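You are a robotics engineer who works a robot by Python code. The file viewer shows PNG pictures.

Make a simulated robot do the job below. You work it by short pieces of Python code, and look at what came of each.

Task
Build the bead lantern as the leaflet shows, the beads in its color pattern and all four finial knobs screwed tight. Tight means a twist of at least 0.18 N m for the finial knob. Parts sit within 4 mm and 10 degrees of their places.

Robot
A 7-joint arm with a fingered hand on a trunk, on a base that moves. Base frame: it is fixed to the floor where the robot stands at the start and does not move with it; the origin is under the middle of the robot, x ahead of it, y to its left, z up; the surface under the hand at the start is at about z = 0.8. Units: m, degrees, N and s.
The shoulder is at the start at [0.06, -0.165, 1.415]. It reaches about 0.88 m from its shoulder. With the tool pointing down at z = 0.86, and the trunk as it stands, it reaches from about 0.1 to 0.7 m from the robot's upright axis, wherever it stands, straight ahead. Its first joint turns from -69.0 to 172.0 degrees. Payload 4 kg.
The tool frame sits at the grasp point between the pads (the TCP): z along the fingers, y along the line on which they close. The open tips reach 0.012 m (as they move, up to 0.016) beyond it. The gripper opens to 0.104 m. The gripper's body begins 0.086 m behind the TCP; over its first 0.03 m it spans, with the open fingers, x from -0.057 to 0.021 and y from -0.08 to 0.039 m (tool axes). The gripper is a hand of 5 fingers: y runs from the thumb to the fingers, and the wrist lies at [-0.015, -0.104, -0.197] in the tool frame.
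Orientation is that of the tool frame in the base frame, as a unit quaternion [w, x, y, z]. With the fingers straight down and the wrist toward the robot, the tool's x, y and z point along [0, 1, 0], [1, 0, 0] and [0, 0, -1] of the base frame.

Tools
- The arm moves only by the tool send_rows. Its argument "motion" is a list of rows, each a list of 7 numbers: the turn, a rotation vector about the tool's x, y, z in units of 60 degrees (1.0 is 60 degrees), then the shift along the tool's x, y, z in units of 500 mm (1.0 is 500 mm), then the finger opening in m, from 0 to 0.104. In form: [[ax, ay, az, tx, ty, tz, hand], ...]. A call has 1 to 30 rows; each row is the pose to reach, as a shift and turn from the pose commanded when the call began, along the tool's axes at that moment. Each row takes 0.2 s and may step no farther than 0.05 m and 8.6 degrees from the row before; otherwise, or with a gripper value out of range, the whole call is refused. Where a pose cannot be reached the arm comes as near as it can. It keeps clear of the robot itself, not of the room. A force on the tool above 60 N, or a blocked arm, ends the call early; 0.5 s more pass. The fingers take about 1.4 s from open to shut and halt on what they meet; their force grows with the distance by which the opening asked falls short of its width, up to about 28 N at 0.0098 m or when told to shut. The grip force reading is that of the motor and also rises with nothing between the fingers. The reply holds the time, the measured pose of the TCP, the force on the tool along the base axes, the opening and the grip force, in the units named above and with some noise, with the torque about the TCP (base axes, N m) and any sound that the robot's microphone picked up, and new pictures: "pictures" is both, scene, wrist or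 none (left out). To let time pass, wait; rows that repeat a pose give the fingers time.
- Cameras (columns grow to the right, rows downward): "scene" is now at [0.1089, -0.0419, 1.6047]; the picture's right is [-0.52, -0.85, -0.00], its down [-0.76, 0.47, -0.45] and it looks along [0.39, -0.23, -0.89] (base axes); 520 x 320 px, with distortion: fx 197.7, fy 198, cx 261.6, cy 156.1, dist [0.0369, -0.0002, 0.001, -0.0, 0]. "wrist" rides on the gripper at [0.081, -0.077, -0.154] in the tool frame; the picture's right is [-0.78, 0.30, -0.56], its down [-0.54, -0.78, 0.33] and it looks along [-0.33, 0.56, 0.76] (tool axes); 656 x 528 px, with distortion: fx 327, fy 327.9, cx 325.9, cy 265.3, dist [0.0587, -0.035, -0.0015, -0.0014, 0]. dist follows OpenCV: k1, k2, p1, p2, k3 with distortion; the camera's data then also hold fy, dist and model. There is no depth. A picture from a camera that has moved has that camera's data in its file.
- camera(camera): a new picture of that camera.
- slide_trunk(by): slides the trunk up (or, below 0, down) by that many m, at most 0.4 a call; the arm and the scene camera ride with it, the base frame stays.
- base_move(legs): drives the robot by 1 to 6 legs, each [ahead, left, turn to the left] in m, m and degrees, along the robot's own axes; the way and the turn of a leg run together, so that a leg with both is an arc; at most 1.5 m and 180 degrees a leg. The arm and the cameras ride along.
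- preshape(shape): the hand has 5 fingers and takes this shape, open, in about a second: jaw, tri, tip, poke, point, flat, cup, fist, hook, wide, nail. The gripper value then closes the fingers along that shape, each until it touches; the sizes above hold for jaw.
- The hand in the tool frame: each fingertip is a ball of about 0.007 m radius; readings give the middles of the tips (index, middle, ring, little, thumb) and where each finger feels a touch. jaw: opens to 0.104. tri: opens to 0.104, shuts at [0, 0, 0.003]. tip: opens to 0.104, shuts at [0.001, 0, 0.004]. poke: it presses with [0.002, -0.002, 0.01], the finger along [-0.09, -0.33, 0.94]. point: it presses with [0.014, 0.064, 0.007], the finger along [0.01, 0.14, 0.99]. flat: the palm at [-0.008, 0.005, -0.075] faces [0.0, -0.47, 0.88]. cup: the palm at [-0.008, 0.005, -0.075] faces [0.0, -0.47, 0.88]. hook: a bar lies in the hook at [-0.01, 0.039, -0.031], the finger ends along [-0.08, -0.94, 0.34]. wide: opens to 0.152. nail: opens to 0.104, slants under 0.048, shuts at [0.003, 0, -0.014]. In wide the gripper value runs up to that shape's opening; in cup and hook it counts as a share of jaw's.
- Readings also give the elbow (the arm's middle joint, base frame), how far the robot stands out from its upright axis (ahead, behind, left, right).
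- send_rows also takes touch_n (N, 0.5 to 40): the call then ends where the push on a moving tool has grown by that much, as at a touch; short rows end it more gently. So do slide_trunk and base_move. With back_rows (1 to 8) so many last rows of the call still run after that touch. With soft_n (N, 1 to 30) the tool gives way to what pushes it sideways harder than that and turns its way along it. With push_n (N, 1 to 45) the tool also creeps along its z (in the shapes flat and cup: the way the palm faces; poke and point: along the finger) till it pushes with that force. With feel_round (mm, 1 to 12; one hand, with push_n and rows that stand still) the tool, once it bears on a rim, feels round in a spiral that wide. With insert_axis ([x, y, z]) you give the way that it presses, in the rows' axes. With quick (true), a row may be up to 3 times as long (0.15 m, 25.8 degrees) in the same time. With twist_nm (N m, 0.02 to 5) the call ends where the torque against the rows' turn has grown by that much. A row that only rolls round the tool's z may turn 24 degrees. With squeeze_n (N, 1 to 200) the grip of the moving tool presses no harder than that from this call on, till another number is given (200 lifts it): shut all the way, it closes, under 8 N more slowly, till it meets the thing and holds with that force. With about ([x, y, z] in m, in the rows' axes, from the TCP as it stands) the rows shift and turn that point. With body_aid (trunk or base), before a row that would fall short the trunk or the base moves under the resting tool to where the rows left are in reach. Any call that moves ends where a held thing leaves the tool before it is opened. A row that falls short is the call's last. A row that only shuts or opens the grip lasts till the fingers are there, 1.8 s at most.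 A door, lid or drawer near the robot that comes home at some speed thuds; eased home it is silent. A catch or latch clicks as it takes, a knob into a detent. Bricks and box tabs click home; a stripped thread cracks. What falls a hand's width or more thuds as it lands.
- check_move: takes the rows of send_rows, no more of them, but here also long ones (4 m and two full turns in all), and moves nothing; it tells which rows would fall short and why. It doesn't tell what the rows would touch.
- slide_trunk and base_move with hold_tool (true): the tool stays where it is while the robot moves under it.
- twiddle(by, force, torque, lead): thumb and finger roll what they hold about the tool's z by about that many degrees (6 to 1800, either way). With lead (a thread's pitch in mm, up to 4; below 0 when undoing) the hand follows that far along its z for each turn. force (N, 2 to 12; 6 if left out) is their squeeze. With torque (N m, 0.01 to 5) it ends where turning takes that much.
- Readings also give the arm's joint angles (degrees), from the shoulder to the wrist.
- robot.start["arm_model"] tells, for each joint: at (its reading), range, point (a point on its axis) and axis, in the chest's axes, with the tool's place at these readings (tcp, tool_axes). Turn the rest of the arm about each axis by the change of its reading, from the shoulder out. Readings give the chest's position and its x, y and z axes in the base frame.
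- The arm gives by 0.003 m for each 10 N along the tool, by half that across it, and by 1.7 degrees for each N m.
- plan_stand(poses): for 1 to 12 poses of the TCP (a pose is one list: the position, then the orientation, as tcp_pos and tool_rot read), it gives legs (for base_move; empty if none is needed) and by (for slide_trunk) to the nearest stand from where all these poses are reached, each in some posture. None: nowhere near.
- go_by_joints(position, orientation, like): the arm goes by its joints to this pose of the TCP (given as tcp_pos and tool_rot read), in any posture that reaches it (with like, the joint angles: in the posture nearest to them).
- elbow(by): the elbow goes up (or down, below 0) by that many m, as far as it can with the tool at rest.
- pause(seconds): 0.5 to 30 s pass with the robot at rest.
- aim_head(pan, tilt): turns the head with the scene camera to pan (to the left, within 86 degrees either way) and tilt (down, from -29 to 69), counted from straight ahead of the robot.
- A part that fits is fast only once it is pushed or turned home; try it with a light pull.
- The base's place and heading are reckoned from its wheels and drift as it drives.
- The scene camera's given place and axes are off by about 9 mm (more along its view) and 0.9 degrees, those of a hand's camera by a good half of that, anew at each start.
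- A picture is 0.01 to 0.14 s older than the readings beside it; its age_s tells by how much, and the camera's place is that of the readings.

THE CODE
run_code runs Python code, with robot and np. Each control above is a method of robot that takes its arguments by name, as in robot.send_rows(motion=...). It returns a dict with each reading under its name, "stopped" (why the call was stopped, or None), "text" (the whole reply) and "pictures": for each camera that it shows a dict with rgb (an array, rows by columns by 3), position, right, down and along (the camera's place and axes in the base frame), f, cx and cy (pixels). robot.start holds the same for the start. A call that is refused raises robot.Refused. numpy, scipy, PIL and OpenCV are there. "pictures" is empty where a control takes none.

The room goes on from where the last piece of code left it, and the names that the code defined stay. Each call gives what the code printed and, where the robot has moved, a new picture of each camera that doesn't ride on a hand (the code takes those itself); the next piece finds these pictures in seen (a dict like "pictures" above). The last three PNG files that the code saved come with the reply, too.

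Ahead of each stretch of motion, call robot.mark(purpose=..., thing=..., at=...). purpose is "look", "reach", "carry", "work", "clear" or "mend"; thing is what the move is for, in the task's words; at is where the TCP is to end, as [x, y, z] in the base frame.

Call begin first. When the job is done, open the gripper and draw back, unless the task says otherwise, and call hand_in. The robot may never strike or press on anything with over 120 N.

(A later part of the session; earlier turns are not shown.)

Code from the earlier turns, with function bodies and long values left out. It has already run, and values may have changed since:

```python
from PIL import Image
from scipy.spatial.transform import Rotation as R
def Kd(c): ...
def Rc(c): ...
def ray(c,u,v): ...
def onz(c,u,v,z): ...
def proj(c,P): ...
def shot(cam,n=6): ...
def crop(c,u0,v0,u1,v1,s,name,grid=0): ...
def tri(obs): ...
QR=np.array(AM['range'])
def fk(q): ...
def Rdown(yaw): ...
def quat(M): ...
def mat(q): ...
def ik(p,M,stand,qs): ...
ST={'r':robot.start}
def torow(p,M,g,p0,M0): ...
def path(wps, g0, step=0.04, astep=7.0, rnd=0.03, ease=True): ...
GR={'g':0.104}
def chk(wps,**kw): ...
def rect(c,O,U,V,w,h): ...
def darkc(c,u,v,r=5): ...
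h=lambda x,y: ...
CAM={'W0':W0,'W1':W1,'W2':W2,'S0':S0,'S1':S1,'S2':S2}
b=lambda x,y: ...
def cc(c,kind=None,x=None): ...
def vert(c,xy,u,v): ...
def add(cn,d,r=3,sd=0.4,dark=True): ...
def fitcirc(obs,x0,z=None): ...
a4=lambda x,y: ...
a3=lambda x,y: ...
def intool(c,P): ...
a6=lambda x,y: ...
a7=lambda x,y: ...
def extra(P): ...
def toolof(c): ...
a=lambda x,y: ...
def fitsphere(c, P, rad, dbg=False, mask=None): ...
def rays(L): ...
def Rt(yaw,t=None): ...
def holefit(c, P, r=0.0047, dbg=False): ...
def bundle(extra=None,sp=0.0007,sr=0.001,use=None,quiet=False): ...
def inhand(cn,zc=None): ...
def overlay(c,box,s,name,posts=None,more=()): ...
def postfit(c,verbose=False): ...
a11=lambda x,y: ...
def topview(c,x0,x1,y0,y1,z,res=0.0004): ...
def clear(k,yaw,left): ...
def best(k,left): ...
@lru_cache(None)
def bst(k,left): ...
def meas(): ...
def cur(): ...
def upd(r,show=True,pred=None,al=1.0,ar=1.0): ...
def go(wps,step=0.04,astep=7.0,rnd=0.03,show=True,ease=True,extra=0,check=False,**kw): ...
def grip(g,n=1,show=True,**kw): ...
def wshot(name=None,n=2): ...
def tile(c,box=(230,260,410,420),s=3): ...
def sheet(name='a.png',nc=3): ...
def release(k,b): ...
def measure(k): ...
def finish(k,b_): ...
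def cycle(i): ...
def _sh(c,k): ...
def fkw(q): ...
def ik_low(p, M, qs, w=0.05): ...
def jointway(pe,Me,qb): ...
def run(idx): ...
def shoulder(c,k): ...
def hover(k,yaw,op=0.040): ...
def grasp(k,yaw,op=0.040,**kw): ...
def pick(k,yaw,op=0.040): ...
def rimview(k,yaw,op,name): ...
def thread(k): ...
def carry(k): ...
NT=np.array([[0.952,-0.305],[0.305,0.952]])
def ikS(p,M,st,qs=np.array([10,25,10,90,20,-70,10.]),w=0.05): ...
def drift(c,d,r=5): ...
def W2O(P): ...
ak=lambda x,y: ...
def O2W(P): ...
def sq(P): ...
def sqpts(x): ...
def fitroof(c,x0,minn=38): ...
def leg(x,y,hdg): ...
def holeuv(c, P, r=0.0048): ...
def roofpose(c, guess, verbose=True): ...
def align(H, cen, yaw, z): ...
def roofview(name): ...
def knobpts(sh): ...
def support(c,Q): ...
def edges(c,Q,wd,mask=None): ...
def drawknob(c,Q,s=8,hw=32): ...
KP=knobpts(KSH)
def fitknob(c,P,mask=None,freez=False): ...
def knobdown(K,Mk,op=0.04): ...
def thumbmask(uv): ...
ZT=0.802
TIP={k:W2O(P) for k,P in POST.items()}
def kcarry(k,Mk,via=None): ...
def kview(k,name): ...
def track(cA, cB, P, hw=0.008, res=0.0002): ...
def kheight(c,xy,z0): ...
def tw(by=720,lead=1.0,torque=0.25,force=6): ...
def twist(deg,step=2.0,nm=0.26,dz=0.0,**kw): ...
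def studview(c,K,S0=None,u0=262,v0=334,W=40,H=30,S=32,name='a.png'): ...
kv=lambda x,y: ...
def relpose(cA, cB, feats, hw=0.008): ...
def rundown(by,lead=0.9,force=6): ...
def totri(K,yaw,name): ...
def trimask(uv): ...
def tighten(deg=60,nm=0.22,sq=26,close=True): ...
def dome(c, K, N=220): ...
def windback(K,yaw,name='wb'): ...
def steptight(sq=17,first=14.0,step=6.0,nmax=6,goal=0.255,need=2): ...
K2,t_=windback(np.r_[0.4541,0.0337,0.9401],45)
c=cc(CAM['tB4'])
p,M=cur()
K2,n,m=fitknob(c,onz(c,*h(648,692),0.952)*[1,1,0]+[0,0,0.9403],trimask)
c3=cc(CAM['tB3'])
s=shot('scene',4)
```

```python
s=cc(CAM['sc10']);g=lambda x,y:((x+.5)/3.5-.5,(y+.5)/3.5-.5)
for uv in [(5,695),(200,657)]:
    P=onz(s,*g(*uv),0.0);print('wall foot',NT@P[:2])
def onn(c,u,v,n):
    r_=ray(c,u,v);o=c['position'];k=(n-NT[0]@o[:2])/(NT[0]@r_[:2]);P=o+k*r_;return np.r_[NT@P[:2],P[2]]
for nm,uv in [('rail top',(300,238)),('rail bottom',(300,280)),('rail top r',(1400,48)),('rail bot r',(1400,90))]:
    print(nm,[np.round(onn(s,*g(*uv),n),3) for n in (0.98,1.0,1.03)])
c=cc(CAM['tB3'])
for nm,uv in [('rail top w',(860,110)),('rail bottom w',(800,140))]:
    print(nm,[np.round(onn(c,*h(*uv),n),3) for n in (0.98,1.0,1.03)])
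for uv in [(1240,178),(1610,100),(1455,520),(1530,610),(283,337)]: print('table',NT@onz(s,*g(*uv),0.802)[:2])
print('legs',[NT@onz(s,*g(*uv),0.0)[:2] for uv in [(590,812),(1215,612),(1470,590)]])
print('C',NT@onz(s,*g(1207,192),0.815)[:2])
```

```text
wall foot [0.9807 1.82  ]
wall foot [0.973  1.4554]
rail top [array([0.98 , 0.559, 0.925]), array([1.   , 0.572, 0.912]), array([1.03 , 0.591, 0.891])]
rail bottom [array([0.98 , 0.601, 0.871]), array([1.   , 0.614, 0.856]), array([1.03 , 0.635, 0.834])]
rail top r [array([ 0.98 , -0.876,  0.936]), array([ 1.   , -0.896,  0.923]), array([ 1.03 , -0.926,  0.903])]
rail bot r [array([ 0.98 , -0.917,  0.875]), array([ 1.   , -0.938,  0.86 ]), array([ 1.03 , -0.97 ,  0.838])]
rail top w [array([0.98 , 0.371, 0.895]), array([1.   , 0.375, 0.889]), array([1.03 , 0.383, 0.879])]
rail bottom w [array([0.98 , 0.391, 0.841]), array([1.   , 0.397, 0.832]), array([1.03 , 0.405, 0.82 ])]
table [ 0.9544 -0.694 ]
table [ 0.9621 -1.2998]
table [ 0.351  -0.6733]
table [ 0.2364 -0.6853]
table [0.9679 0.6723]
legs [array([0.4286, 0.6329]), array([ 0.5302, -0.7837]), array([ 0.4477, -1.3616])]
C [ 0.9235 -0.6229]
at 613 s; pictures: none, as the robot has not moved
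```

```python
FLp=np.array([0.4531,0.0306,0.952]);a_=np.radians(-21.0);e1=np.array([np.cos(a_),np.sin(a_),0]);e2=np.array([np.sin(a_),-np.cos(a_),0])
TIP.update(FL=FLp,BL=FLp+0.1157*e1,FR=FLp+0.1157*e2,BR=FLp+0.1157*(e1+e2))
def Rlean(yaw,lean): return Rdown(yaw)@R.from_euler('y',-lean,degrees=True).as_matrix()
print(Rlean(72,28).T.round(2))
HP=np.array([[0,0.027,0.004,0.007],[0.001,0.037,-0.015,0.009],[0.004,0.046,-0.04,0.011],[0.009,0.026,-0.088,0.014],[-0.012,0.036,-0.045,0.011],[-0.03,0.034,-0.05,0.011],[-0.047,0.026,-0.058,0.011],[-0.045,0.0,-0.06,0.012],[-0.044,0.02,-0.1,0.014],[-0.04,-0.03,-0.125,0.02],[0.005,-0.03,-0.125,0.02],[0,-0.028,0.003,0.008],[0,-0.045,-0.03,0.012],[0,-0.055,-0.075,0.022],[-0.015,-0.06,-0.15,0.042],[-0.015,-0.104,-0.197,0.062],[0.088,-0.088,-0.17,0.03],[0.05,-0.09,-0.18,0.015]])
LF=dict(n0=0.678,z0=0.805,n1=0.823,z1=1.075,t0=-0.485,t1=-0.065);WALL=dict(n=0.975,nr=0.955,z0=0.85,z1=0.925)
def clear(P,rad):
    n,t=(P[:,:2]@NT.T).T;z=P[:,2]
    d=np.array([LF['n1']-LF['n0'],LF['z1']-LF['z0']]);k=np.clip(((n-LF['n0'])*d[0]+(z-LF['z0'])*d[1])/(d@d),0,1)
    dl=np.sqrt((n-LF['n0']-k*d[0])**2+(z-LF['z0']-k*d[1])**2+(t-np.clip(t,LF['t0'],LF['t1']))**2)-rad
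    dw=np.minimum(WALL['n']-n,np.hypot(np.maximum(WALL['nr']-n,0),z-np.clip(z,WALL['z0'],WALL['z1'])))-rad
    return dl.min(),dw.min()
def body(p,M,elb):
    P=p+HP[:,:3]@M.T;w=P[15];A=np.array([elb+(w-elb)*k for k in np.linspace(0,1,10)])
    return np.vstack([P,A]),np.r_[HP[:,3],np.linspace(0.06,0.045,10)]
nt2w=lambda n,t:NT.T@np.array([n,t])
KC=np.r_[nt2w(0.928,-0.624),0.814];KD=np.r_[nt2w(0.917,-0.459),0.814]
res=[]
for n_,t_,hd,cz in [(n_,t_,hd,cz) for n_ in (0.11,0.15) for t_ in (-0.42,) for hd in (-18,0,15) for cz in (1.326,1.22)]:
    st=(*nt2w(n_,t_),hd,cz);print('--',n_,t_,hd,cz)
    for nm,P,M in [('C',KC,Rlean(55,28)),('D',KD,Rlean(70,28)),('BR',TIP['BR']+[0,0,0.003],Rdown(50)),('FR',TIP['FR']+[0,0,0.003],Rdown(55))]:
        q_,e_,el=ikS(P,M,st);print(nm,q_,e_,np.round(np.r_[NT@el[:2],el[2]],2),np.round(clear(*body(P,M,el)),3))
```

```text
[[-0.84  0.27 -0.47]
 [ 0.31  0.95  0.  ]
 [ 0.45 -0.15 -0.88]]
-- 0.11 -0.42 -18 1.326
C [  59   10  -25    7   80  -38 -122] 72.1 [ 0.47 -0.63  1.17] [ 0.146 -0.005]
D [  61    0  -58    7  107  -39 -125] 73.0 [ 0.47 -0.57  1.17] [0.026 0.012]
BR [ 61 -23 -90  59  49 -46  21] 51.2 [ 0.44 -0.43  1.18] [0.202 0.37 ]
FR [ 52 -23 -90  73  36 -54  26] 48.5 [ 0.41 -0.43  1.14] [0.299 0.484]
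-- 0.11 -0.42 -18 1.22
C [  67   11  -24    7   72  -47 -114] 34.1 [ 0.49 -0.64  1.11] [ 0.146 -0.005]
D [  68    0  -43    7   87  -48 -116] 35.3 [ 0.49 -0.57  1.11] [0.026 0.012]
BR [ 77 -23 -90  65  62 -50  26] 45.9 [ 0.47 -0.43  1.15] [0.202 0.37 ]
FR [ 72 -23 -90  80  52 -57  35] 52.5 [ 0.46 -0.43  1.12] [0.284 0.456]
-- 0.11 -0.42 0 1.326
C [  54   28  -21    7   89  -42 -125] 39.6 [ 0.51 -0.62  1.16] [ 0.146 -0.005]
D [  57   16  -17    7   78  -44 -127] 35.4 [ 0.51 -0.55  1.16] [0.026 0.012]
BR [ 60 -14 -77  56  43 -54  21] 0.0 [ 0.46 -0.37  1.17] [0.202 0.37 ]
FR [ 54 -15 -81  71  33 -62  30] 0.0 [ 0.43 -0.37  1.14] [0.299 0.481]
-- 0.11 -0.42 0 1.22
C [  63   30   -5    7   64  -53 -117] 0.9 [ 0.53 -0.63  1.1 ] [ 0.146 -0.005]
D [  59   19   -8   19   60  -57 -112] 0.0 [ 0.52 -0.57  1.07] [0.026 0.012]
BR [ 72 -11 -77  65  52 -63  25] 0.0 [ 0.49 -0.38  1.12] [0.202 0.37 ]
FR [ 69 -15 -80  78  45 -69  36] 0.0 [ 0.47 -0.36  1.11] [0.264 0.443]
-- 0.11 -0.42 15 1.326
C [  45   41    4    7   80  -46 -129] 22.5 [ 0.53 -0.61  1.16] [ 0.146 -0.005]
D [  51   32  -19    7   93  -47 -130] 12.0 [ 0.54 -0.54  1.16] [0.026 0.012]
BR [ 57   6 -70  71  38 -59  28] 0.0 [ 0.5  -0.38  1.15] [0.202 0.37 ]
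FR [ 54   1 -75  82  31 -66  38] 0.0 [ 0.48 -0.36  1.13] [0.273 0.44 ]
-- 0.11 -0.42 15 1.22
C [  40   37   37   35   40  -66 -110] 0.0 [ 0.52 -0.6   1.03] [ 0.142 -0.005]
D [  40   31   14   43   52  -66 -104] 0.0 [ 0.51 -0.56  1.01] [0.026 0.012]
BR [ 68   7 -69  79  46 -69  31] 0.0 [ 0.53 -0.37  1.1 ] [0.202 0.37 ]
FR [ 67   2 -75  89  42 -74  42] 0.0 [ 0.51 -0.35  1.09] [0.225 0.407]
-- 0.15 -0.42 -18 1.326
C [  58   10  -18    7   74  -41 -123] 40.4 [ 0.5  -0.63  1.16] [ 0.146 -0.005]
D [  59    0  -37    7   86  -42 -125] 41.1 [ 0.51 -0.57  1.16] [0.026 0.012]
BR [ 58 -23 -90  64  43 -49  26] 46.4 [ 0.47 -0.43  1.17] [0.202 0.37 ]
FR [ 46 -23 -90  77  30 -58  28] 50.2 [ 0.43 -0.43  1.11] [0.299 0.484]
-- 0.15 -0.42 -18 1.22
C [  66   11  -15    7   64  -51 -114] 1.6 [ 0.52 -0.64  1.1 ] [ 0.146 -0.005]
D [  67   -1  -26    7   70  -52 -116] 2.4 [ 0.53 -0.57  1.1 ] [0.026 0.012]
BR [ 76 -23 -90  71  57 -53  32] 44.1 [ 0.51 -0.43  1.14] [0.202 0.37 ]
FR [ 68 -23 -90  86  47 -60  39] 59.0 [ 0.49 -0.43  1.11] [0.246 0.422]
-- 0.15 -0.42 0 1.326
C [  52   29  -22    7   93  -44 -127] 9.1 [ 0.54 -0.63  1.16] [ 0.146 -0.005]
D [  55   16   -8    7   70  -47 -128] 4.3 [ 0.55 -0.56  1.16] [0.026 0.012]
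BR [ 58 -13 -78  63  38 -58  27] 0.0 [ 0.49 -0.38  1.16] [0.202 0.37 ]
FR [ 51 -17 -82  74  29 -65  34] 0.0 [ 0.46 -0.37  1.13] [0.286 0.456]
-- 0.15 -0.42 0 1.22
C [ 40  30   7  45  54 -62 -99] 0.0 [ 0.5  -0.65  1.01] [ 0.146 -0.005]
D [ 44  25 -16  48  64 -59 -95] 0.0 [ 0.52 -0.62  1.01] [0.026 0.012]
BR [ 71 -12 -78  71  48 -66  32] 0.0 [ 0.53 -0.37  1.12] [0.202 0.37 ]
FR [ 67 -17 -81  82  42 -72  41] 0.0 [ 0.5  -0.35  1.1 ] [0.235 0.414]
-- 0.15 -0.42 15 1.326
C [  34   35   38   25   49  -56 -122] 0.0 [ 0.54 -0.61  1.11] [ 0.145 -0.005]
D [  33   28   12   36   61  -55 -115] 0.0 [ 0.53 -0.56  1.09] [0.026 0.012]
BR [ 56   5 -72  77  34 -62  34] 0.0 [ 0.53 -0.38  1.14] [0.202 0.37 ]
FR [ 52  -1 -77  85  27 -69  42] 0.0 [ 0.5  -0.35  1.12] [0.245 0.413]
-- 0.15 -0.42 15 1.22
C [  26   34   36   54   46  -70 -101] 0.0 [ 0.51 -0.62  0.98] [ 0.145 -0.005]
D [ 29  31  14  60  55 -68 -96] 0.0 [ 0.51 -0.59  0.98] [0.026 0.012]
BR [ 67   6 -71  84  43 -72  37] 0.0 [ 0.56 -0.37  1.09] [0.179 0.353]
FR [ 66  -1 -77  92  39 -77  47] 0.0 [ 0.54 -0.33  1.09] [0.197 0.377]
at 613 s; pictures: none, as the robot has not moved
```

```python
for n_,t_,hd,cz in [(0.165,-0.40,14,1.326),(0.165,-0.40,14,1.26),(0.16,-0.41,20,1.26),(0.16,-0.41,10,1.26)]:
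    st=(*nt2w(n_,t_),hd,cz);print('--',n_,t_,hd,cz,np.round(st,3))
    for nm,P,M in [('C',KC,Rlean(60,32)),('C2',KC,Rlean(72,32)),('D',KD,Rlean(72,30)),('BRlean',TIP['BR']+[0,0,0.003],Rlean(70,30)),('FRlean',TIP['FR']+[0,0,0.003],Rlean(75,30)),('BR',TIP['BR']+[0,0,0.003],Rdown(70)),('BR2',TIP['BR']+[0,0,0.003],Rdown(30)),('FR',TIP['FR']+[0,0,0.003],Rdown(75)),('FR2',TIP['FR']+[0,0,0.003],Rdown(35))]:
        q_,e_,el=ikS(P,M,st);print(nm,q_,e_,np.round(np.r_[NT@el[:2],el[2]],2),np.round(clear(*body(P,M,el)),3))
print(leg(*nt2w(0.16,-0.41),15))
```

```text
-- 0.165 -0.4 14 1.326 [ 0.035 -0.431 14.     1.326]
C [  30   35   40   29   53  -59 -130] 0.0 [ 0.53 -0.6   1.1 ] [0.147 0.002]
C2 [  40   44    8    7   84  -61 -148] 8.6 [ 0.57 -0.62  1.15] [0.16  0.007]
D [  28   29   13   42   63  -57 -116] 0.0 [ 0.52 -0.57  1.07] [0.028 0.016]
BRlean [ 51   3 -78  86  12 -69  16] 0.0 [ 0.53 -0.36  1.12] [0.207 0.386]
FRlean [ 46  -4 -82  92   5 -77  19] 0.0 [ 0.48 -0.34  1.09] [0.247 0.431]
BR [ 55   8 -71  79  48 -58   9] 0.0 [ 0.55 -0.38  1.14] [0.206 0.36 ]
BR2 [ 54   3 -74  82  21 -76  58] 0.0 [ 0.53 -0.36  1.13] [0.196 0.371]
FR [ 52   2 -77  88  40 -62  19] 0.0 [ 0.53 -0.36  1.12] [0.221 0.386]
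FR2 [ 49  -5 -79  89  15 -83  63] 0.0 [ 0.49 -0.33  1.11] [0.245 0.421]
-- 0.165 -0.4 14 1.26 [ 0.035 -0.431 14.     1.26 ]
C [  24   34   38   49   53  -67 -115] 0.0 [ 0.51 -0.61  1.02] [0.148 0.002]
C2 [  32   37   43   36   48  -76 -132] 0.0 [ 0.54 -0.61  1.05] [0.151 0.007]
D [  25   30   15   58   59  -64 -104] 0.0 [ 0.51 -0.58  1.  ] [0.028 0.016]
BRlean [ 59   4 -77  92  19 -76  17] 0.0 [ 0.55 -0.35  1.09] [0.185 0.363]
FRlean [ 55  -5 -82  97  14 -84  21] 0.0 [ 0.51 -0.32  1.07] [0.213 0.404]
BR [ 62   9 -70  84  53 -64  12] 0.0 [ 0.57 -0.37  1.11] [0.174 0.341]
BR2 [ 61   3 -74  87  28 -82  60] 0.0 [ 0.56 -0.35  1.1 ] [0.187 0.359]
FR [ 60   3 -76  93  46 -68  23] 0.0 [ 0.55 -0.34  1.1 ] [0.189 0.363]
FR2 [ 58  -5 -79  94  24 -90  66] 0.0 [ 0.52 -0.31  1.09] [0.212 0.395]
-- 0.16 -0.41 20 1.26 [ 0.027 -0.439 20.     1.26 ]
C [  19   35   47   50   51  -69 -116] 0.0 [ 0.51 -0.6   1.01] [0.145 0.002]
C2 [  27   39   52   37   47  -77 -132] 0.0 [ 0.55 -0.6   1.04] [0.148 0.007]
D [  20   31   24   59   57  -66 -105] 0.0 [ 0.51 -0.57  1.  ] [0.028 0.016]
BRlean [ 58   9 -74  94  18 -77  17] 0.0 [ 0.56 -0.35  1.09] [0.18  0.359]
FRlean [ 56   0 -80  98  14 -85  23] 0.0 [ 0.52 -0.31  1.07] [0.207 0.396]
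BR [ 59  14 -65  86  51 -66  12] 0.0 [ 0.57 -0.37  1.09] [0.168 0.341]
BR2 [ 59   9 -70  89  27 -84  60] 0.0 [ 0.56 -0.34  1.09] [0.182 0.357]
FR [ 59   8 -73  94  45 -69  24] 0.0 [ 0.56 -0.34  1.09] [0.183 0.359]
FR2 [ 58   1 -76  95  24 -90  67] 0.0 [ 0.53 -0.31  1.09] [0.206 0.389]
-- 0.16 -0.41 10 1.26 [ 0.027 -0.439 10.     1.26 ]
C [  28   33   29   47   54  -65 -114] 0.0 [ 0.51 -0.62  1.02] [0.153 0.002]
C2 [  37   35   35   32   49  -73 -132] 0.0 [ 0.54 -0.62  1.05] [0.158 0.007]
D [  30   29    5   54   61  -61 -103] 0.0 [ 0.51 -0.59  1.02] [0.028 0.016]
BRlean [ 61  -2 -79  86  21 -73  16] 0.0 [ 0.54 -0.36  1.1 ] [0.202 0.378]
FRlean [ 56 -10 -83  92  15 -81  19] 0.0 [ 0.5  -0.33  1.08] [0.229 0.419]
BR [ 64   3 -73  77  55 -61  10] 0.0 [ 0.56 -0.38  1.12] [0.192 0.355]
BR2 [ 63  -2 -76  81  29 -79  58] 0.0 [ 0.54 -0.35  1.11] [0.196 0.371]
FR [ 62  -3 -78  87  48 -65  21] 0.0 [ 0.54 -0.35  1.1 ] [0.206 0.378]
FR2 [ 59 -10 -80  88  25 -87  64] 0.0 [ 0.5  -0.32  1.09] [0.229 0.411]
[-0.01522856634468269, -0.44094224436730795, 14.6]
at 613 s; pictures: none, as the robot has not moved
```

```python
p,M=cur();tg=np.array([0.44,-0.21,1.085]);Md=Rlean(42,30)
print(ikS(tg,Md,(-0.0167,-0.0013,0.4,1.326)))
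robot.mark(purpose='clear',thing='finial knob',at=[float(v) for v in tg])
r=go([(p+[0,0,0.045],M,0.045),([0.445,-0.02,1.045],Rlean(22,9),0.06),(tg,Md,0.1)],step=0.04,astep=7,rnd=0.02,check=True,squeeze_n=8)
print(r['stands out'],r['elbow'])
```

```text
(array([  8,  31,  -1, 138,  29, -93, -26]), np.float64(0.0), array([ 0.107 , -0.3371,  1.0421]))
t 615.1 p [ 0.4396 -0.2102  1.0856] dp [-0.6 -0.3  0.9] dr [0.09 0.08 0.1 ] F [0.5, 0.2, 0.3] w 0.0963 gf 0.0 stop None q [ 18  60 -23 139  36 -78   2]
[0.516, 0.24, 0.24, 0.539] [0.1195, -0.4545, 1.1648]
at 615 s; pictures: scene
```

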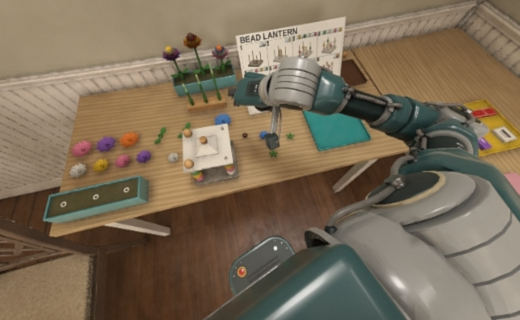

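```python
xy=nt2w(0.16,-0.40);lg=leg(xy[0],xy[1],14);print(lg)
robot.mark(purpose='reach',thing='finial knob',at=[float(v) for v in KC])
r=robot.base_move(legs=[lg]);upd(r);print(r['robot x, y, heading'],NT@r['robot x, y, heading'][:2],r['stopped'])
if not r['stopped']:
    r=robot.slide_trunk(by=-0.065);upd(r);print(r['chest position'],r['stopped'])
s=shot('scene',4);CAM['sc11']=s;Image.fromarray(s['rgb']).resize((1820,1120),Image.BICUBIC).save('a.png')
c=cc(wshot('nw1',4));Image.fromarray(c['rgb']).resize((1312,1056),Image.BICUBIC).save('b.png')
```

```text
[-0.007047523692001714, -0.43182893658919114, 13.6]
t 618.6 p [ 0.5227 -0.5223  1.0874] dp [  83.1 -312.     1.8] dr [ -6.79   0.07 -11.95] F [0.8, -0.7, -0.3] w 0.0978 gf 0.0 stop None q [ 19  60 -23 139  36 -78   2]
[0.0323, -0.4263, 14.2] [ 0.1608 -0.396 ] None
t 620.0 p [ 0.5224 -0.5244  1.0224] dp [ -0.3  -2.2 -65. ] dr [-0.06  0.03  0.03] F [0.6, 0.3, -0.8] w 0.0978 gf 0.1 stop None q [ 19  60 -23 139  36 -78   2]
[0.0341, -0.4311, 1.2584] None
at 620 s; pictures: scene, a.png, b.png
```

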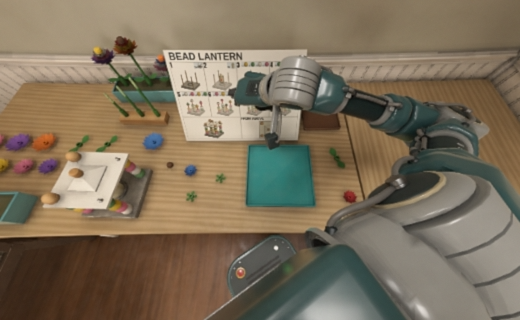

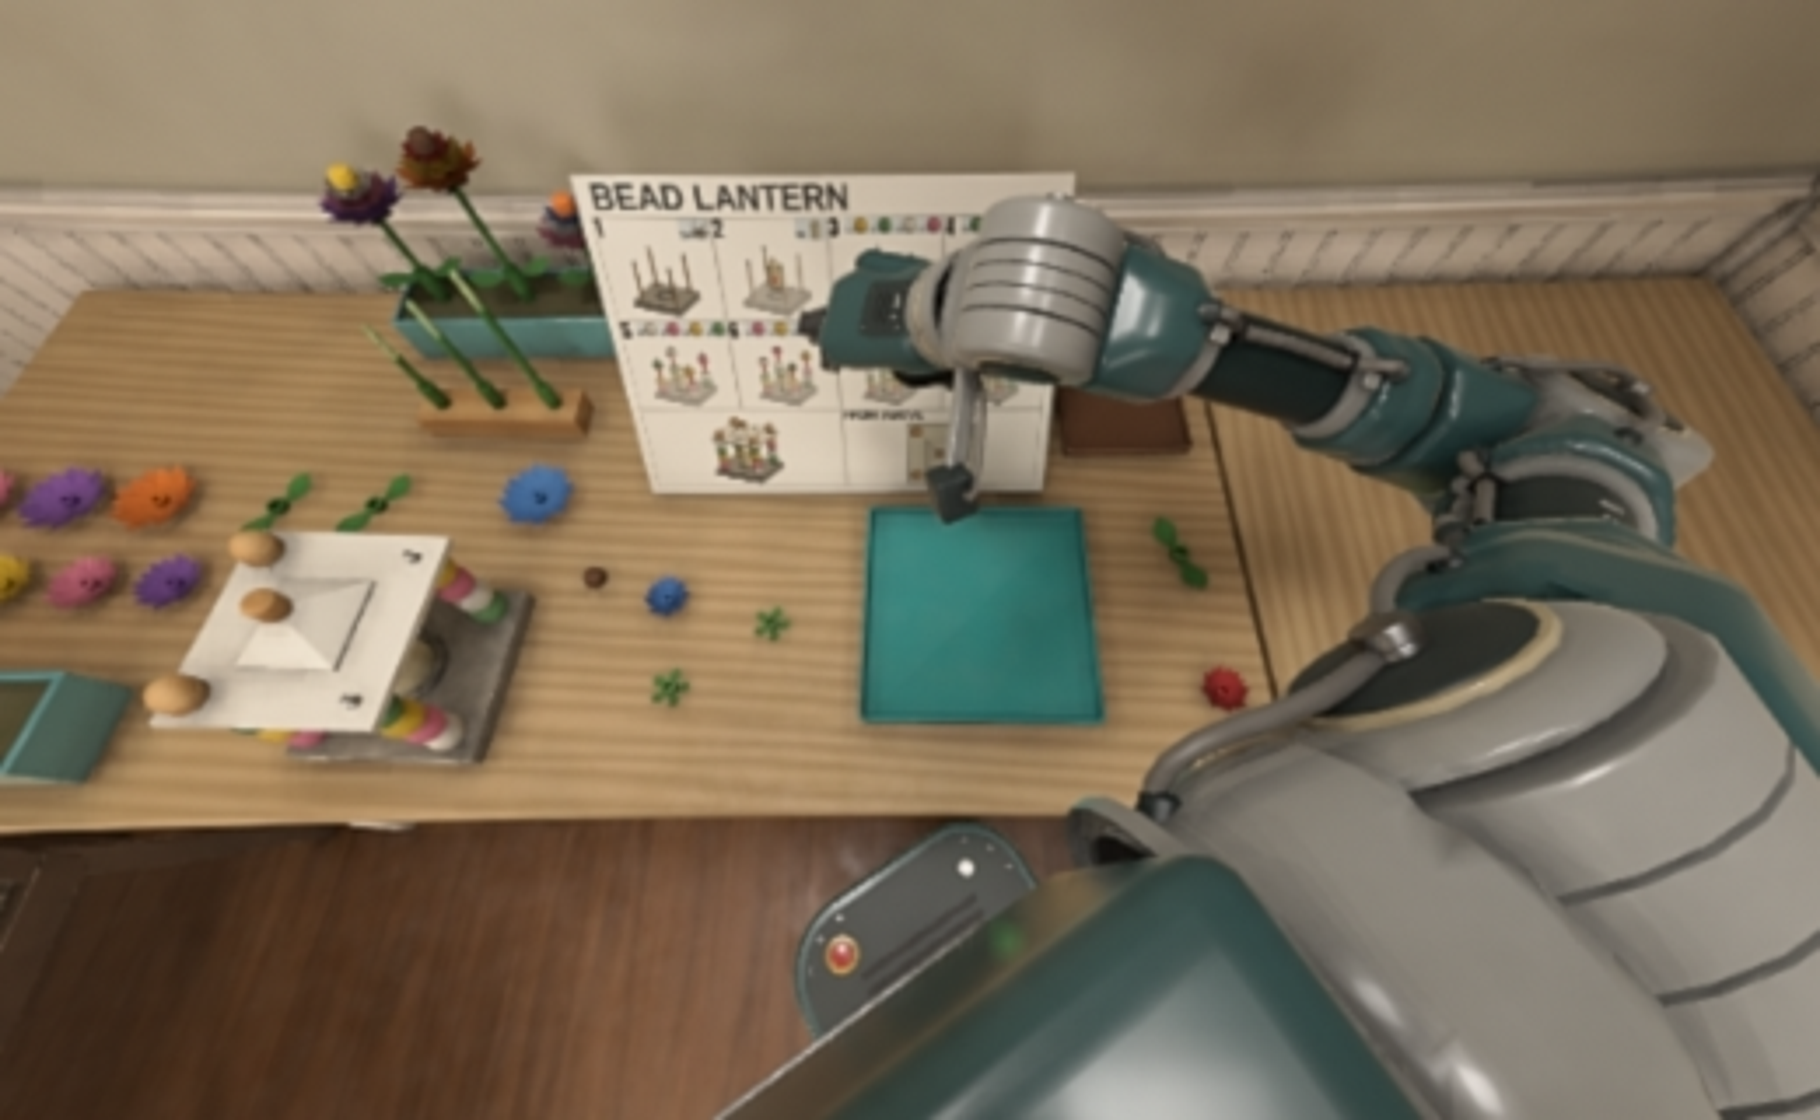

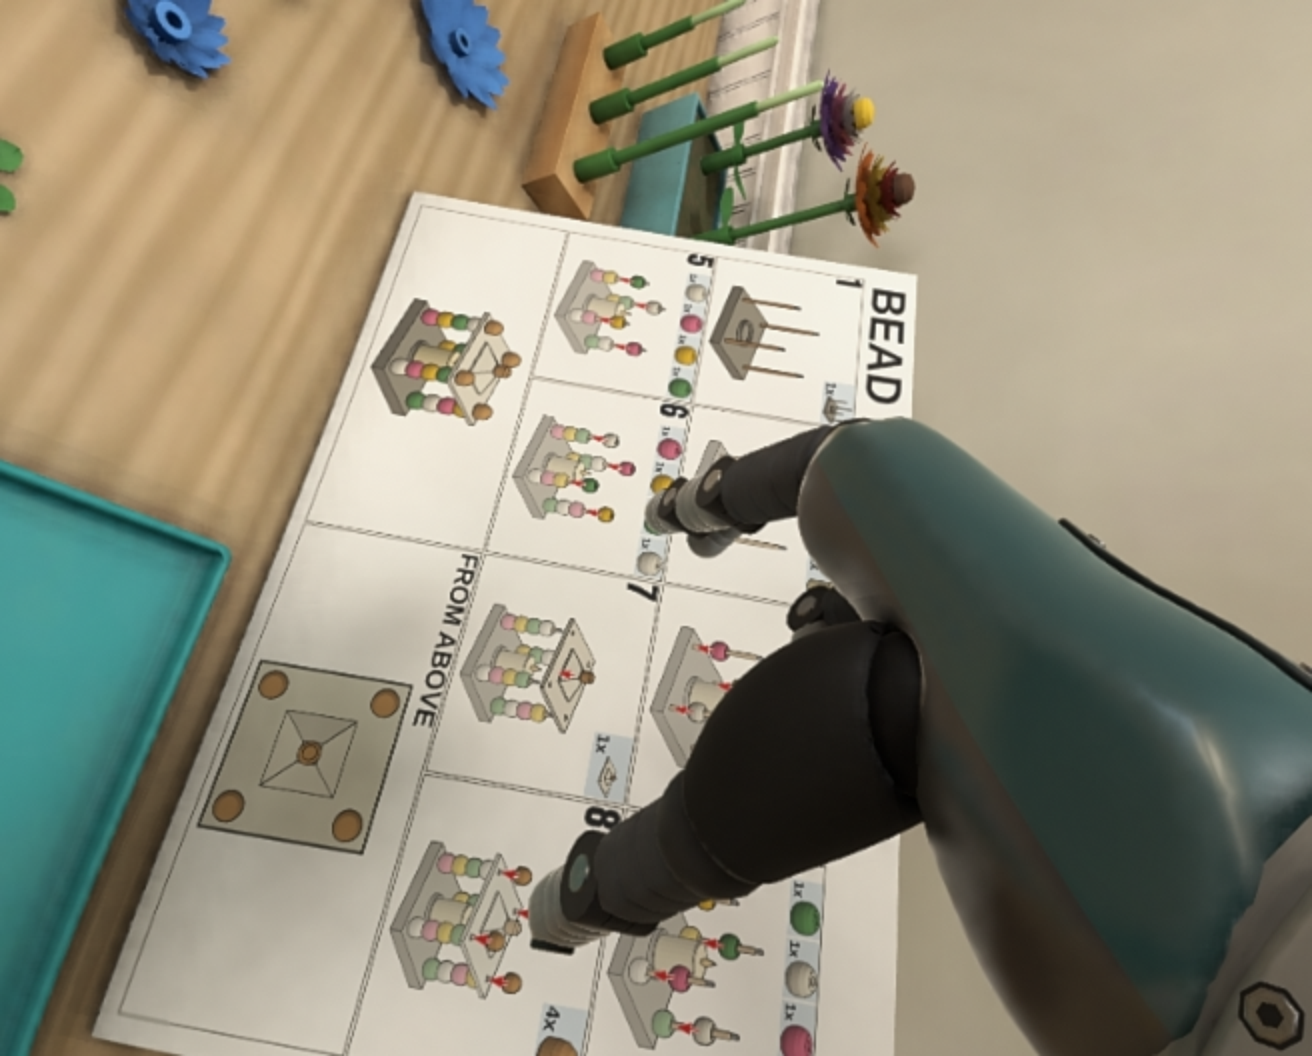

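```python
s=cc(CAM['sc11']);c=cc(CAM['nw1'])
ntz=lambda P:np.round(np.r_[NT@P[:2],P[2]],3)
for nm,us,uw in [('top left',(571,176),(917,275)),('bot left',(653,492),(415,193)),('bot right',(1043,490),(94,1037)),('blue',(667,599),(175,20)),('BLUE',(540,497),(462,41))]:
    P,e_=tri([(s,*g(*us)),(c,*h(*uw))]);print(nm,ntz(P),e_)
print('top right',onn(s,*g(1075,172),0.823))
for k,uv,z in [('BR',(407,555),0.952),('FR',(345,700),0.952),('BL',(256,548),0.954),('FL',(177,694),0.954)]: P=onz(s,*g(*uv),z);print(k,P,np.round((P-TIP[k])*1000,1))
print('table back',[ntz(onz(s,*g(*uv),0.802)) for uv in [(1300,287),(200,293)]],'tray',ntz(onz(s,*g(1188,447),0.815)),ntz(onz(s,*g(1062,450),0.815)))
def chkpath(wps,step=0.04,astep=7.0,rnd=0.03):
    rows=path(wps,GR['g'],step,astep,rnd,True);p,M=cur();r=ST['r'];st=(*r['robot x, y, heading'],r['chest position'][2]);out=[];qs=np.array(r['joint angles'])
    for row in rows:
        Mi=M@R.from_rotvec(np.array(row[:3])*np.pi/3).as_matrix();pi=p+M@(np.array(row[3:6])*0.5);q_,e_,el=ikS(pi,Mi,st,qs=qs.astype(float));qs=q_
        out.append((*ntz(pi),*np.round(clear(*body(pi,Mi,el)),3),e_,*q_))
    np.set_printoptions(linewidth=200);print(np.array(out));print(robot.check_move(motion=[[float(x) for x in row] for row in rows])['text'])
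MC=Rlean(62,32);HC=KC-MC[:,2]*0.075
W_=lambda n,t,z:np.r_[nt2w(n,t),z]
wC=[(W_(0.69,-0.56,0.99),Rlean(58,31),0.1),(W_(0.79,-0.63,0.935),MC,0.1),(HC,MC,0.1)]
chkpath(wC)
```

```text
top left [ 0.82  -0.068  1.065] [array([ 0. , -0.1]), array([-0.1, -0.2])]
bot left [ 0.672 -0.067  0.805] [array([-0. , -0.1]), array([-0.3, -0.1])]
bot right [ 0.677 -0.489  0.802] [array([ 0. , -0.2]), array([-0.9, -0.2])]
blue [ 0.548 -0.103  0.806] [array([-0.2, -0.4]), array([-2.2, -0.5])]
BLUE [0.663 0.05  0.81 ] [array([-0. , -0.2]), array([-0.5, -0.3])]
top right [ 0.823  -0.4865  1.0648]
BR [ 0.5137 -0.1157  0.952 ] [-6.   3.2  0. ]
FR [ 0.4055 -0.0772  0.952 ] [-6.1  0.2  0. ]
BL [ 0.5539 -0.0071  0.954 ] [-7.2  3.8  2. ]
FL [0.4452 0.0309 0.954 ] [-7.9  0.3  2. ]
table back [array([ 0.97 , -0.826,  0.802]), array([0.959, 0.542, 0.802])] tray [ 0.722 -0.647  0.815] [ 0.719 -0.511  0.815]
[[   0.66    -0.361    1.019    0.1      0.285    0.       4.      33.       6.     139.      34.     -92.     -28.   ]
 [   0.666   -0.4      1.014    0.092    0.28     0.      -2.      30.      17.     139.      39.     -91.     -37.   ]
 [   0.672   -0.438    1.008    0.085    0.275    0.      -7.      30.      26.     138.      45.     -88.     -44.   ]
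 [   0.677   -0.477    1.002    0.077    0.269    0.     -12.      30.      35.     136.      51.     -86.     -50.   ]
 [   0.683   -0.516    0.997    0.07     0.264    0.     -16.      30.      42.     132.      57.     -84.     -57.   ]
 [   0.692   -0.552    0.989    0.07     0.254    0.     -19.      30.      47.     128.      62.     -83.     -64.   ]
 [   0.715   -0.577    0.976    0.068    0.23     0.     -17.      30.      49.     121.      64.     -83.     -71.   ]
 [   0.744   -0.598    0.96     0.065    0.198    0.     -12.      31.      49.     112.      64.     -84.     -79.   ]
 [   0.774   -0.618    0.944    0.073    0.168    0.      -6.      31.      49.     103.      63.     -85.     -87.   ]
 [   0.805   -0.627    0.926    0.085    0.136    0.       0.      31.      48.      94.      59.     -86.     -94.   ]
 [   0.839   -0.623    0.906    0.09     0.102    0.       7.      31.      46.      85.      55.     -84.     -98.   ]
 [   0.873   -0.619    0.886    0.1      0.066    0.      14.      31.      45.      75.      51.     -82.    -104.   ]
 [   0.888   -0.617    0.878    0.108    0.048    0.      18.      30.      45.      70.      49.     -81.    -107.   ]]
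every row is in reach
fingertips at the last pose, as now bent (base frame): [[0.679, -0.807, 0.869], [0.694, -0.813, 0.879], [0.648, -0.861, 0.937], [0.653, -0.864, 0.949], [0.633, -0.909, 0.876]]
at 620 s; pictures: scene
```

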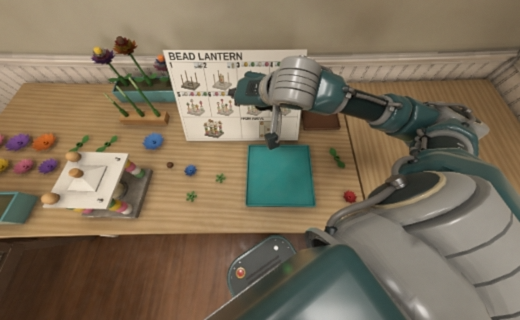

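```python
LF.update(t0=-0.49,z1=1.068,n0=0.675)
for k in TIP: TIP[k]=TIP[k]+[-0.005,0.001,0]
robot.mark(purpose='reach',thing='finial knob',at=[float(v) for v in KC])
r=robot.preshape(shape='tip');GR['g']=0.104;upd(r,al=0.4,ar=0.35)
wC=[(W_(0.69,-0.56,0.99),Rlean(58,31),0.06),(W_(0.79,-0.63,0.935),MC,0.045),(HC,MC,0.04)]
r=go(wC,check=True)
c=cc(wshot('hC',4));Image.fromarray(c['rgb']).resize((1312,1056),Image.BICUBIC).save('a.png')
s=shot('scene',4);CAM['sc12']=s;crop(s,260,20,440,150,8,'b.png')
```

```text
t 620.9 p [ 0.5227 -0.5243  1.0222] dp [ 0.7  0.3 -0.6] dr [-0.02 -0.01 -0.04] F [-0.3, -0.6, 1.6] w 0.0908 gf 0.2 stop None q [ 18  60 -23 139  36 -78   2]
t 625.9 p [ 0.6583 -0.8595  0.8783] dp [ 0.4 -1.5  1. ] dr [ 0.18 -0.04 -0.17] F [0.1, -0.3, 0.2] w 0.0396 gf 0.0 stop None q [ -4  63   5  73  96 -44 -92]
at 626 s; pictures: scene, a.png, b.png
```

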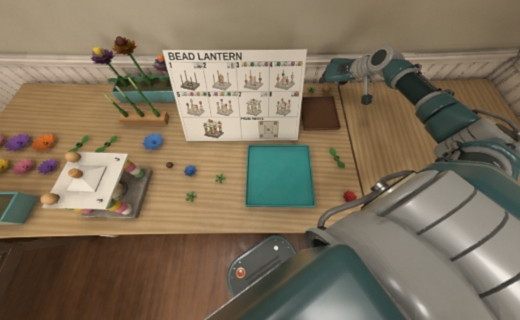

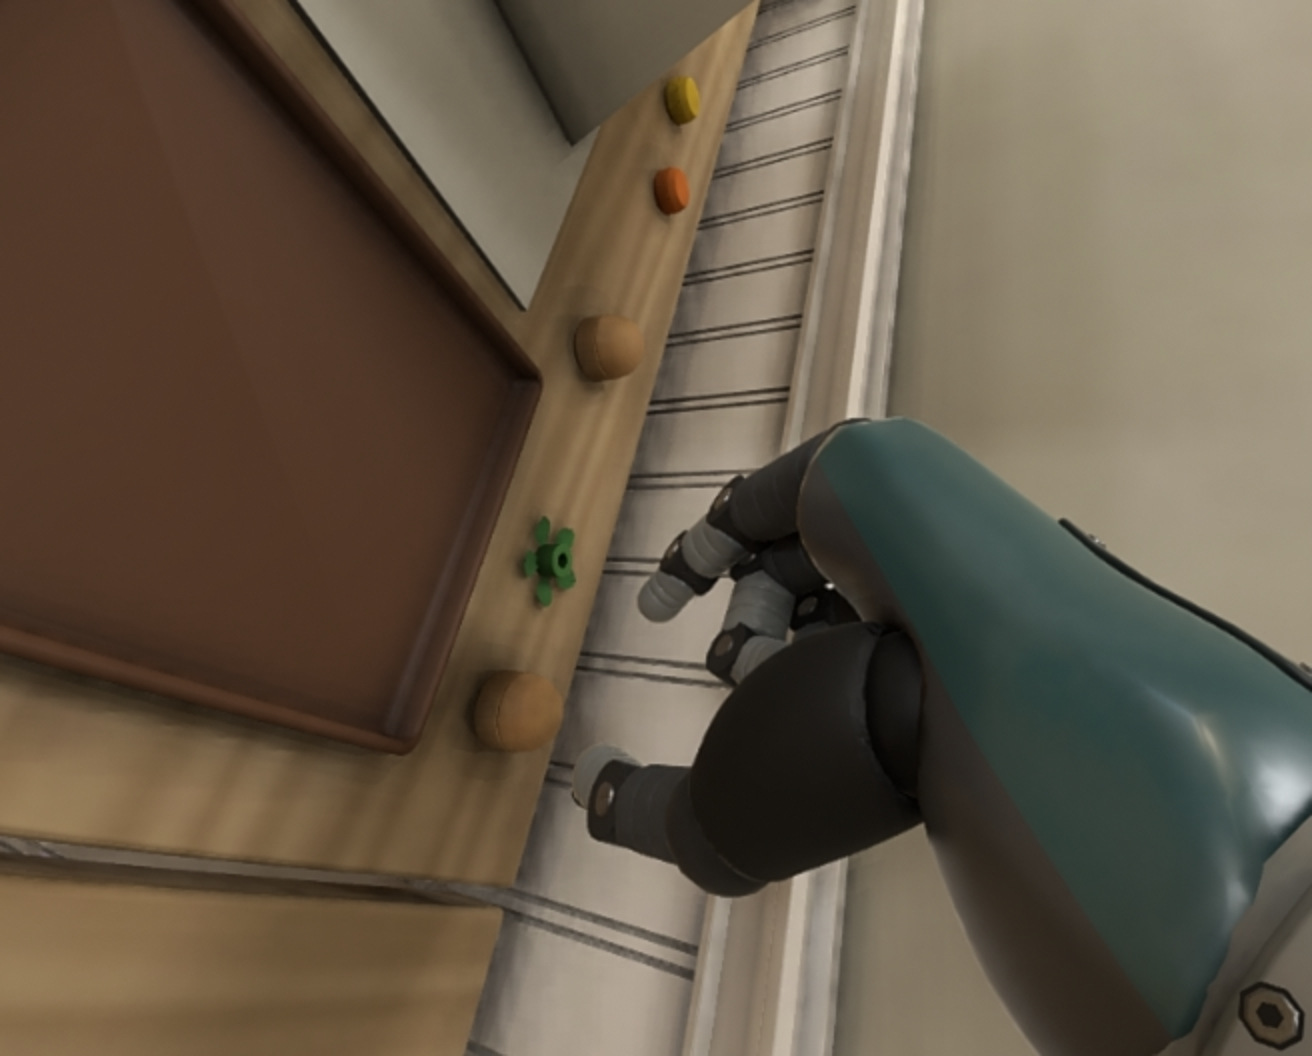

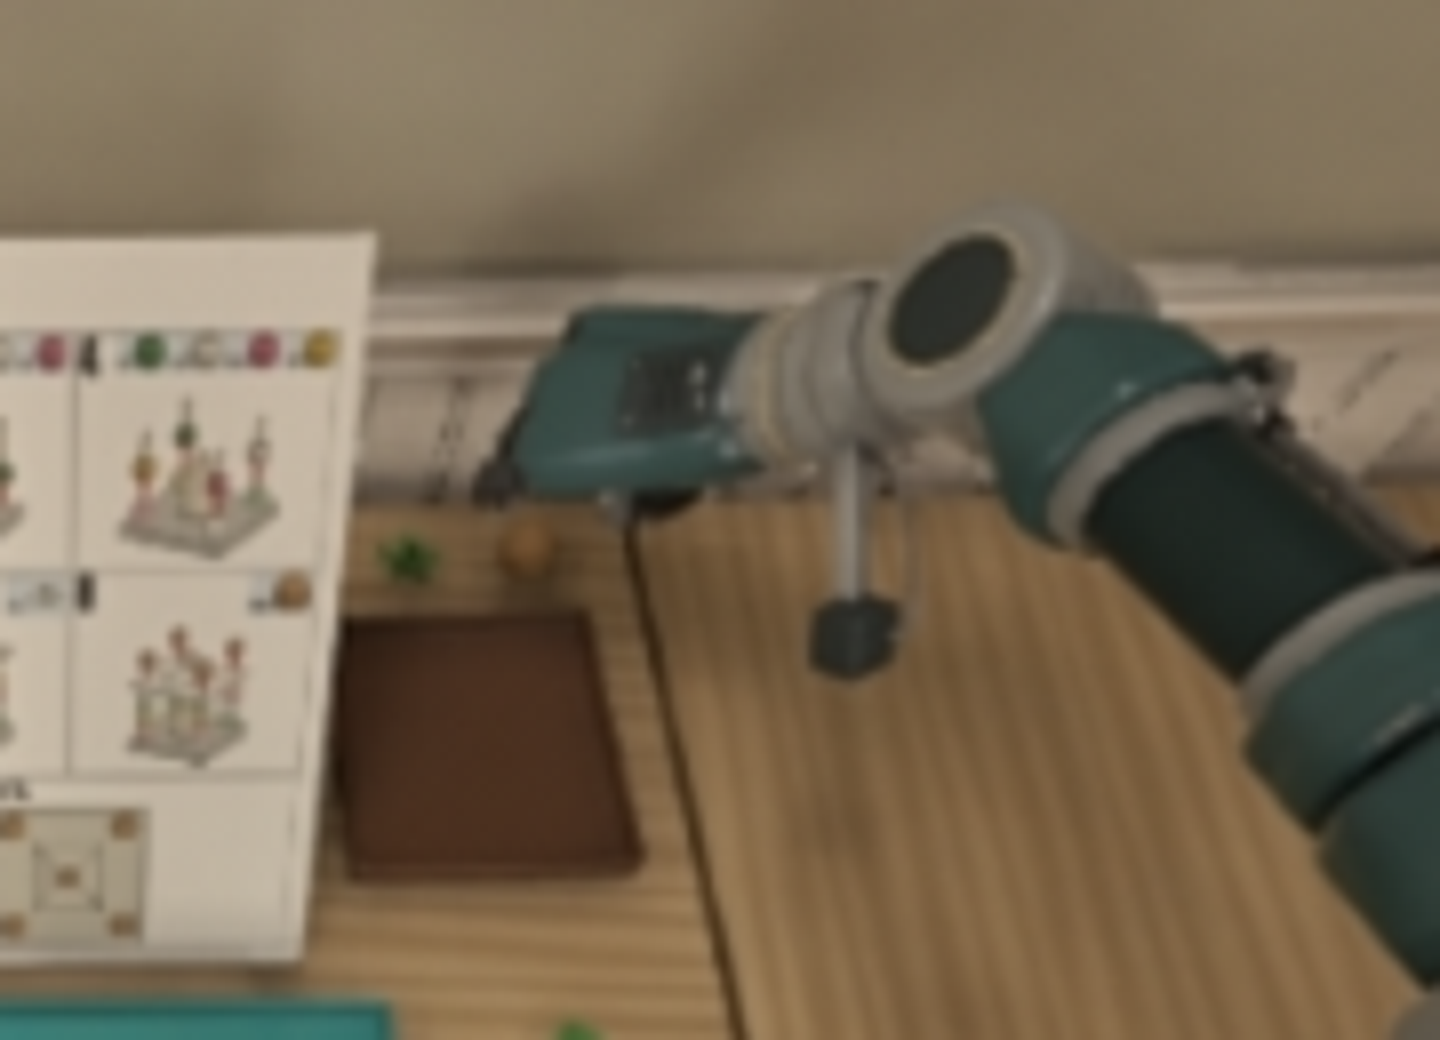

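```python
c=cc(CAM['hC']);s=cc(CAM['sc12']);g8=lambda x,y:(260+x/8-.5,20+y/8-.5)
for nm,uv in [('C',(520,711)),('D',(609,347))]:
    P=onz(c,*h(*uv),0.814);K,n,m=fitknob(c,[P[0],P[1],ZT]);K3,n3,m3=fitknob(c,K,freez=True);print(nm,ntz(K),n,m,'free',ntz(K3),n3,intool(c,K))
    if nm=='C': KCm=K;iC=drawknob(c,KP+K)
    else: KDm=K;iD=drawknob(c,KP+K)
Image.fromarray(np.hstack([iC,iD])).save('a.png')
for nm,us,uw in [('C',(527,548),(520,711)),('sepal',(408,556),(556,561)),('tray',(587,610),(410,748))]:
    P,e_=tri([(s,*g8(*us)),(c,*h(*uw))]);print(nm,ntz(P),e_)
print('table edge',[ntz(onz(c,*h(*uv),ZT)) for uv in [(515,885),(600,590),(690,250)]],'foot plate',ntz(onz(c,*h(527,308),0.806)),'strut',ntz(onz(c,*h(573,143),0.806)))
def linefit(obs):
    # horizontal line along t seen in two cameras -> (n,z)
    A=[];b=[]
    for cam,uv in obs:
        r_=ray(cam,*uv);o=cam['position'];d=np.array([NT[0]@r_[:2],r_[2]]);nn=np.array([d[1],-d[0]]);A.append(nn);b.append(nn@[NT[0]@o[:2],o[2]])
    return np.linalg.lstsq(np.array(A),np.array(b),rcond=None)[0]
for nm,uw in [('rail bottom',(797,350)),('rail b2',(812,350)),('rail b3',(860,350)),('rail b4',(878,350)),('rail top',(892,350))]:
    print(nm,[onn(c,*h(*uw),n)[2].round(3) for n in (0.955,0.965,0.975,0.99)])
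for nm,us in [('s rail bottom',(440,378)),('s b2',(440,335)),('s b3',(440,312)),('s top',(440,285))]:
    print(nm,[onn(s,*g8(*us),n)[2].round(3) for n in (0.955,0.965,0.975,0.99)])
print('camera',ntz(c['position']))
crop(s,300,45,330,90,24,'b.png')
```

```text
C [ 0.926 -0.625  0.802] 41 60 free [ 0.926 -0.625  0.802] 40 [ 0.0081 -0.0006  0.0849]
D [ 0.909 -0.466  0.802] 53 60 free [ 0.911 -0.465  0.801] 50 [0.046  0.1526 0.061 ]
C [ 0.929 -0.624  0.81 ] [array([ 0.1, -0.1]), array([-0.7, -0.4])]
sepal [ 0.93  -0.562  0.803] [array([ 0. , -0.1]), array([-0.3, -0.2])]
tray [ 0.882 -0.648  0.812] [array([ 0., -0.]), array([-0.1, -0. ])]
table edge [array([ 0.969, -0.68 ,  0.802]), array([ 0.97 , -0.558,  0.802]), array([ 0.965, -0.336,  0.802])] foot plate [ 0.864 -0.488  0.806] strut [ 0.854 -0.404  0.806]
rail bottom [np.float64(0.883), np.float64(0.879), np.float64(0.876), np.float64(0.87)]
rail b2 [np.float64(0.89), np.float64(0.887), np.float64(0.883), np.float64(0.878)]
rail b3 [np.float64(0.912), np.float64(0.909), np.float64(0.907), np.float64(0.903)]
rail b4 [np.float64(0.919), np.float64(0.917), np.float64(0.915), np.float64(0.912)]
rail top [np.float64(0.925), np.float64(0.923), np.float64(0.922), np.float64(0.919)]
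s rail bottom [np.float64(0.895), np.float64(0.886), np.float64(0.878), np.float64(0.866)]
s b2 [np.float64(0.919), np.float64(0.911), np.float64(0.903), np.float64(0.891)]
s b3 [np.float64(0.931), np.float64(0.923), np.float64(0.916), np.float64(0.904)]
s top [np.float64(0.945), np.float64(0.938), np.float64(0.93), np.float64(0.919)]
camera [ 0.73  -0.661  0.964]
at 626 s; pictures: a.png, b.png
```

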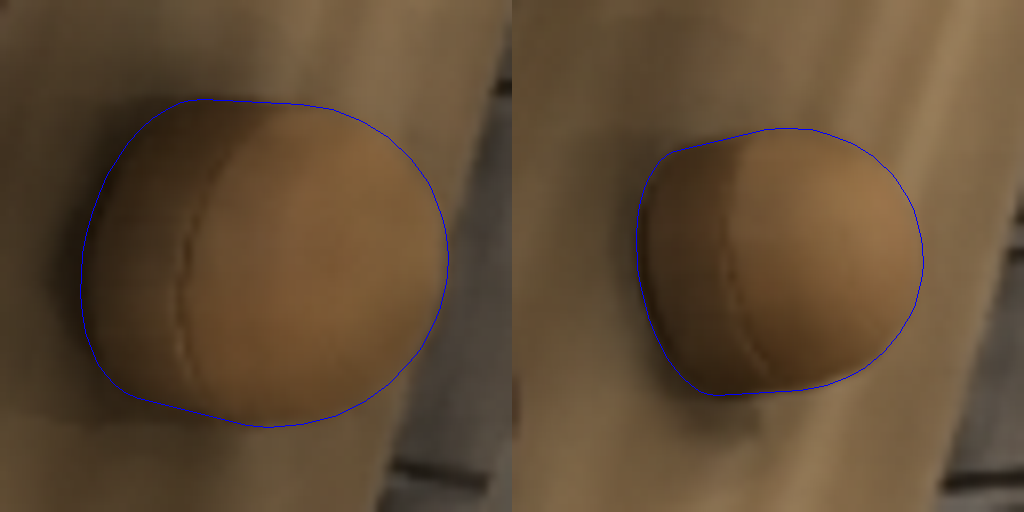

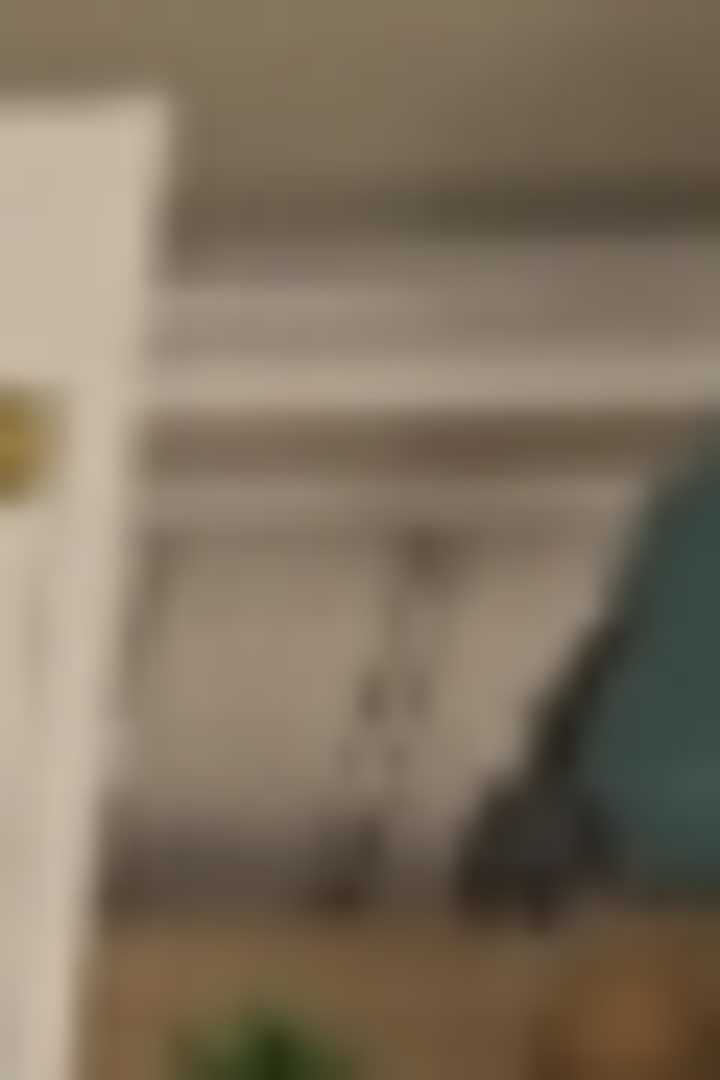

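```python
WALL.update(n=0.985,nr=0.966,z0=0.875,z1=0.925)
PKp=np.array([0.0002,-0.0008,0.0035])
def leandown(K,Mk,via=[],op=0.04):
    tg=np.r_[K[:2],ZT+0.0085]-Mk@PKp
    go(via+[(tg-Mk[:,2]*0.02+[0,0,0.007],Mk,op),(tg+[0,0,0.007],Mk,op)],step=0.02,rnd=0.005,check=True)
    rows=path([(tg+[0,0,-0.006],Mk,op)],op,step=0.002,ease=False);last=np.array(rows[-1]);last[3:6]+=Mk.T@[0,0,0.0012]/0.5
    r=robot.send_rows(motion=[[float(v) for v in row] for row in rows+[list(last)]],touch_n=2,back_rows=1);upd(r,al=1.0,ar=0.35,pred=(tg,Mk));print(r['text'].split('\n')[0][:150]);return r
def leanview(name,K,hgt=0.0084):
    c=cc(wshot(name,4));p,M=cur();pin=p+M@PKp
    K2,n,m=fitknob(c,[K[0],K[1],pin[2]-hgt],thumbmask);K3,n3,m3=fitknob(c,K2,thumbmask,freez=True)
    print('knob - pinch (n,t,z)',ntz((K2-pin)*1000),n,m,'| free',ntz((K3-pin)*1000),n3,m3,'pinch z',pin[2])
    Image.fromarray(np.hstack([drawknob(c,KP+K2,s=8,hw=50),drawknob(c,KP+K3,s=8,hw=50)])).save('a.png');return c,K2,K3
r=leandown(KCm,MC)
c,K2,K3=leanview('dC',KCm)
Image.fromarray(c['rgb']).resize((1312,1056),Image.BICUBIC).save('b.png')
```

```text
t 628.0 p [ 0.6901 -0.8758  0.8201] dp [-1.2  1.9 -1.4] dr [-0.02  0.05 -0.04] F [0.1, 0.9, 0.2] w 0.0401 gf 0.0 stop None q [  13   54   -2   53   95  -48 -107]
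t 630.5 p [ 0.6914 -0.8752  0.8135] dp [ 0.8  1.3 -0.1] dr [-0.04  0.05 -0.06] F [1.2, 0.1, -0.3] w 0.0412 gf 0.2 stop None q [  14   53   -2   51   95  -48 -109]
clock: 630.5
knob - pinch (n,t,z) [ 0.006 -0.831 -8.4  ] 15 40 | free [  6.341   0.291 -11.545] 22 40 pinch z 0.8104075123336346
at 630 s; pictures: scene, a.png, b.png
```

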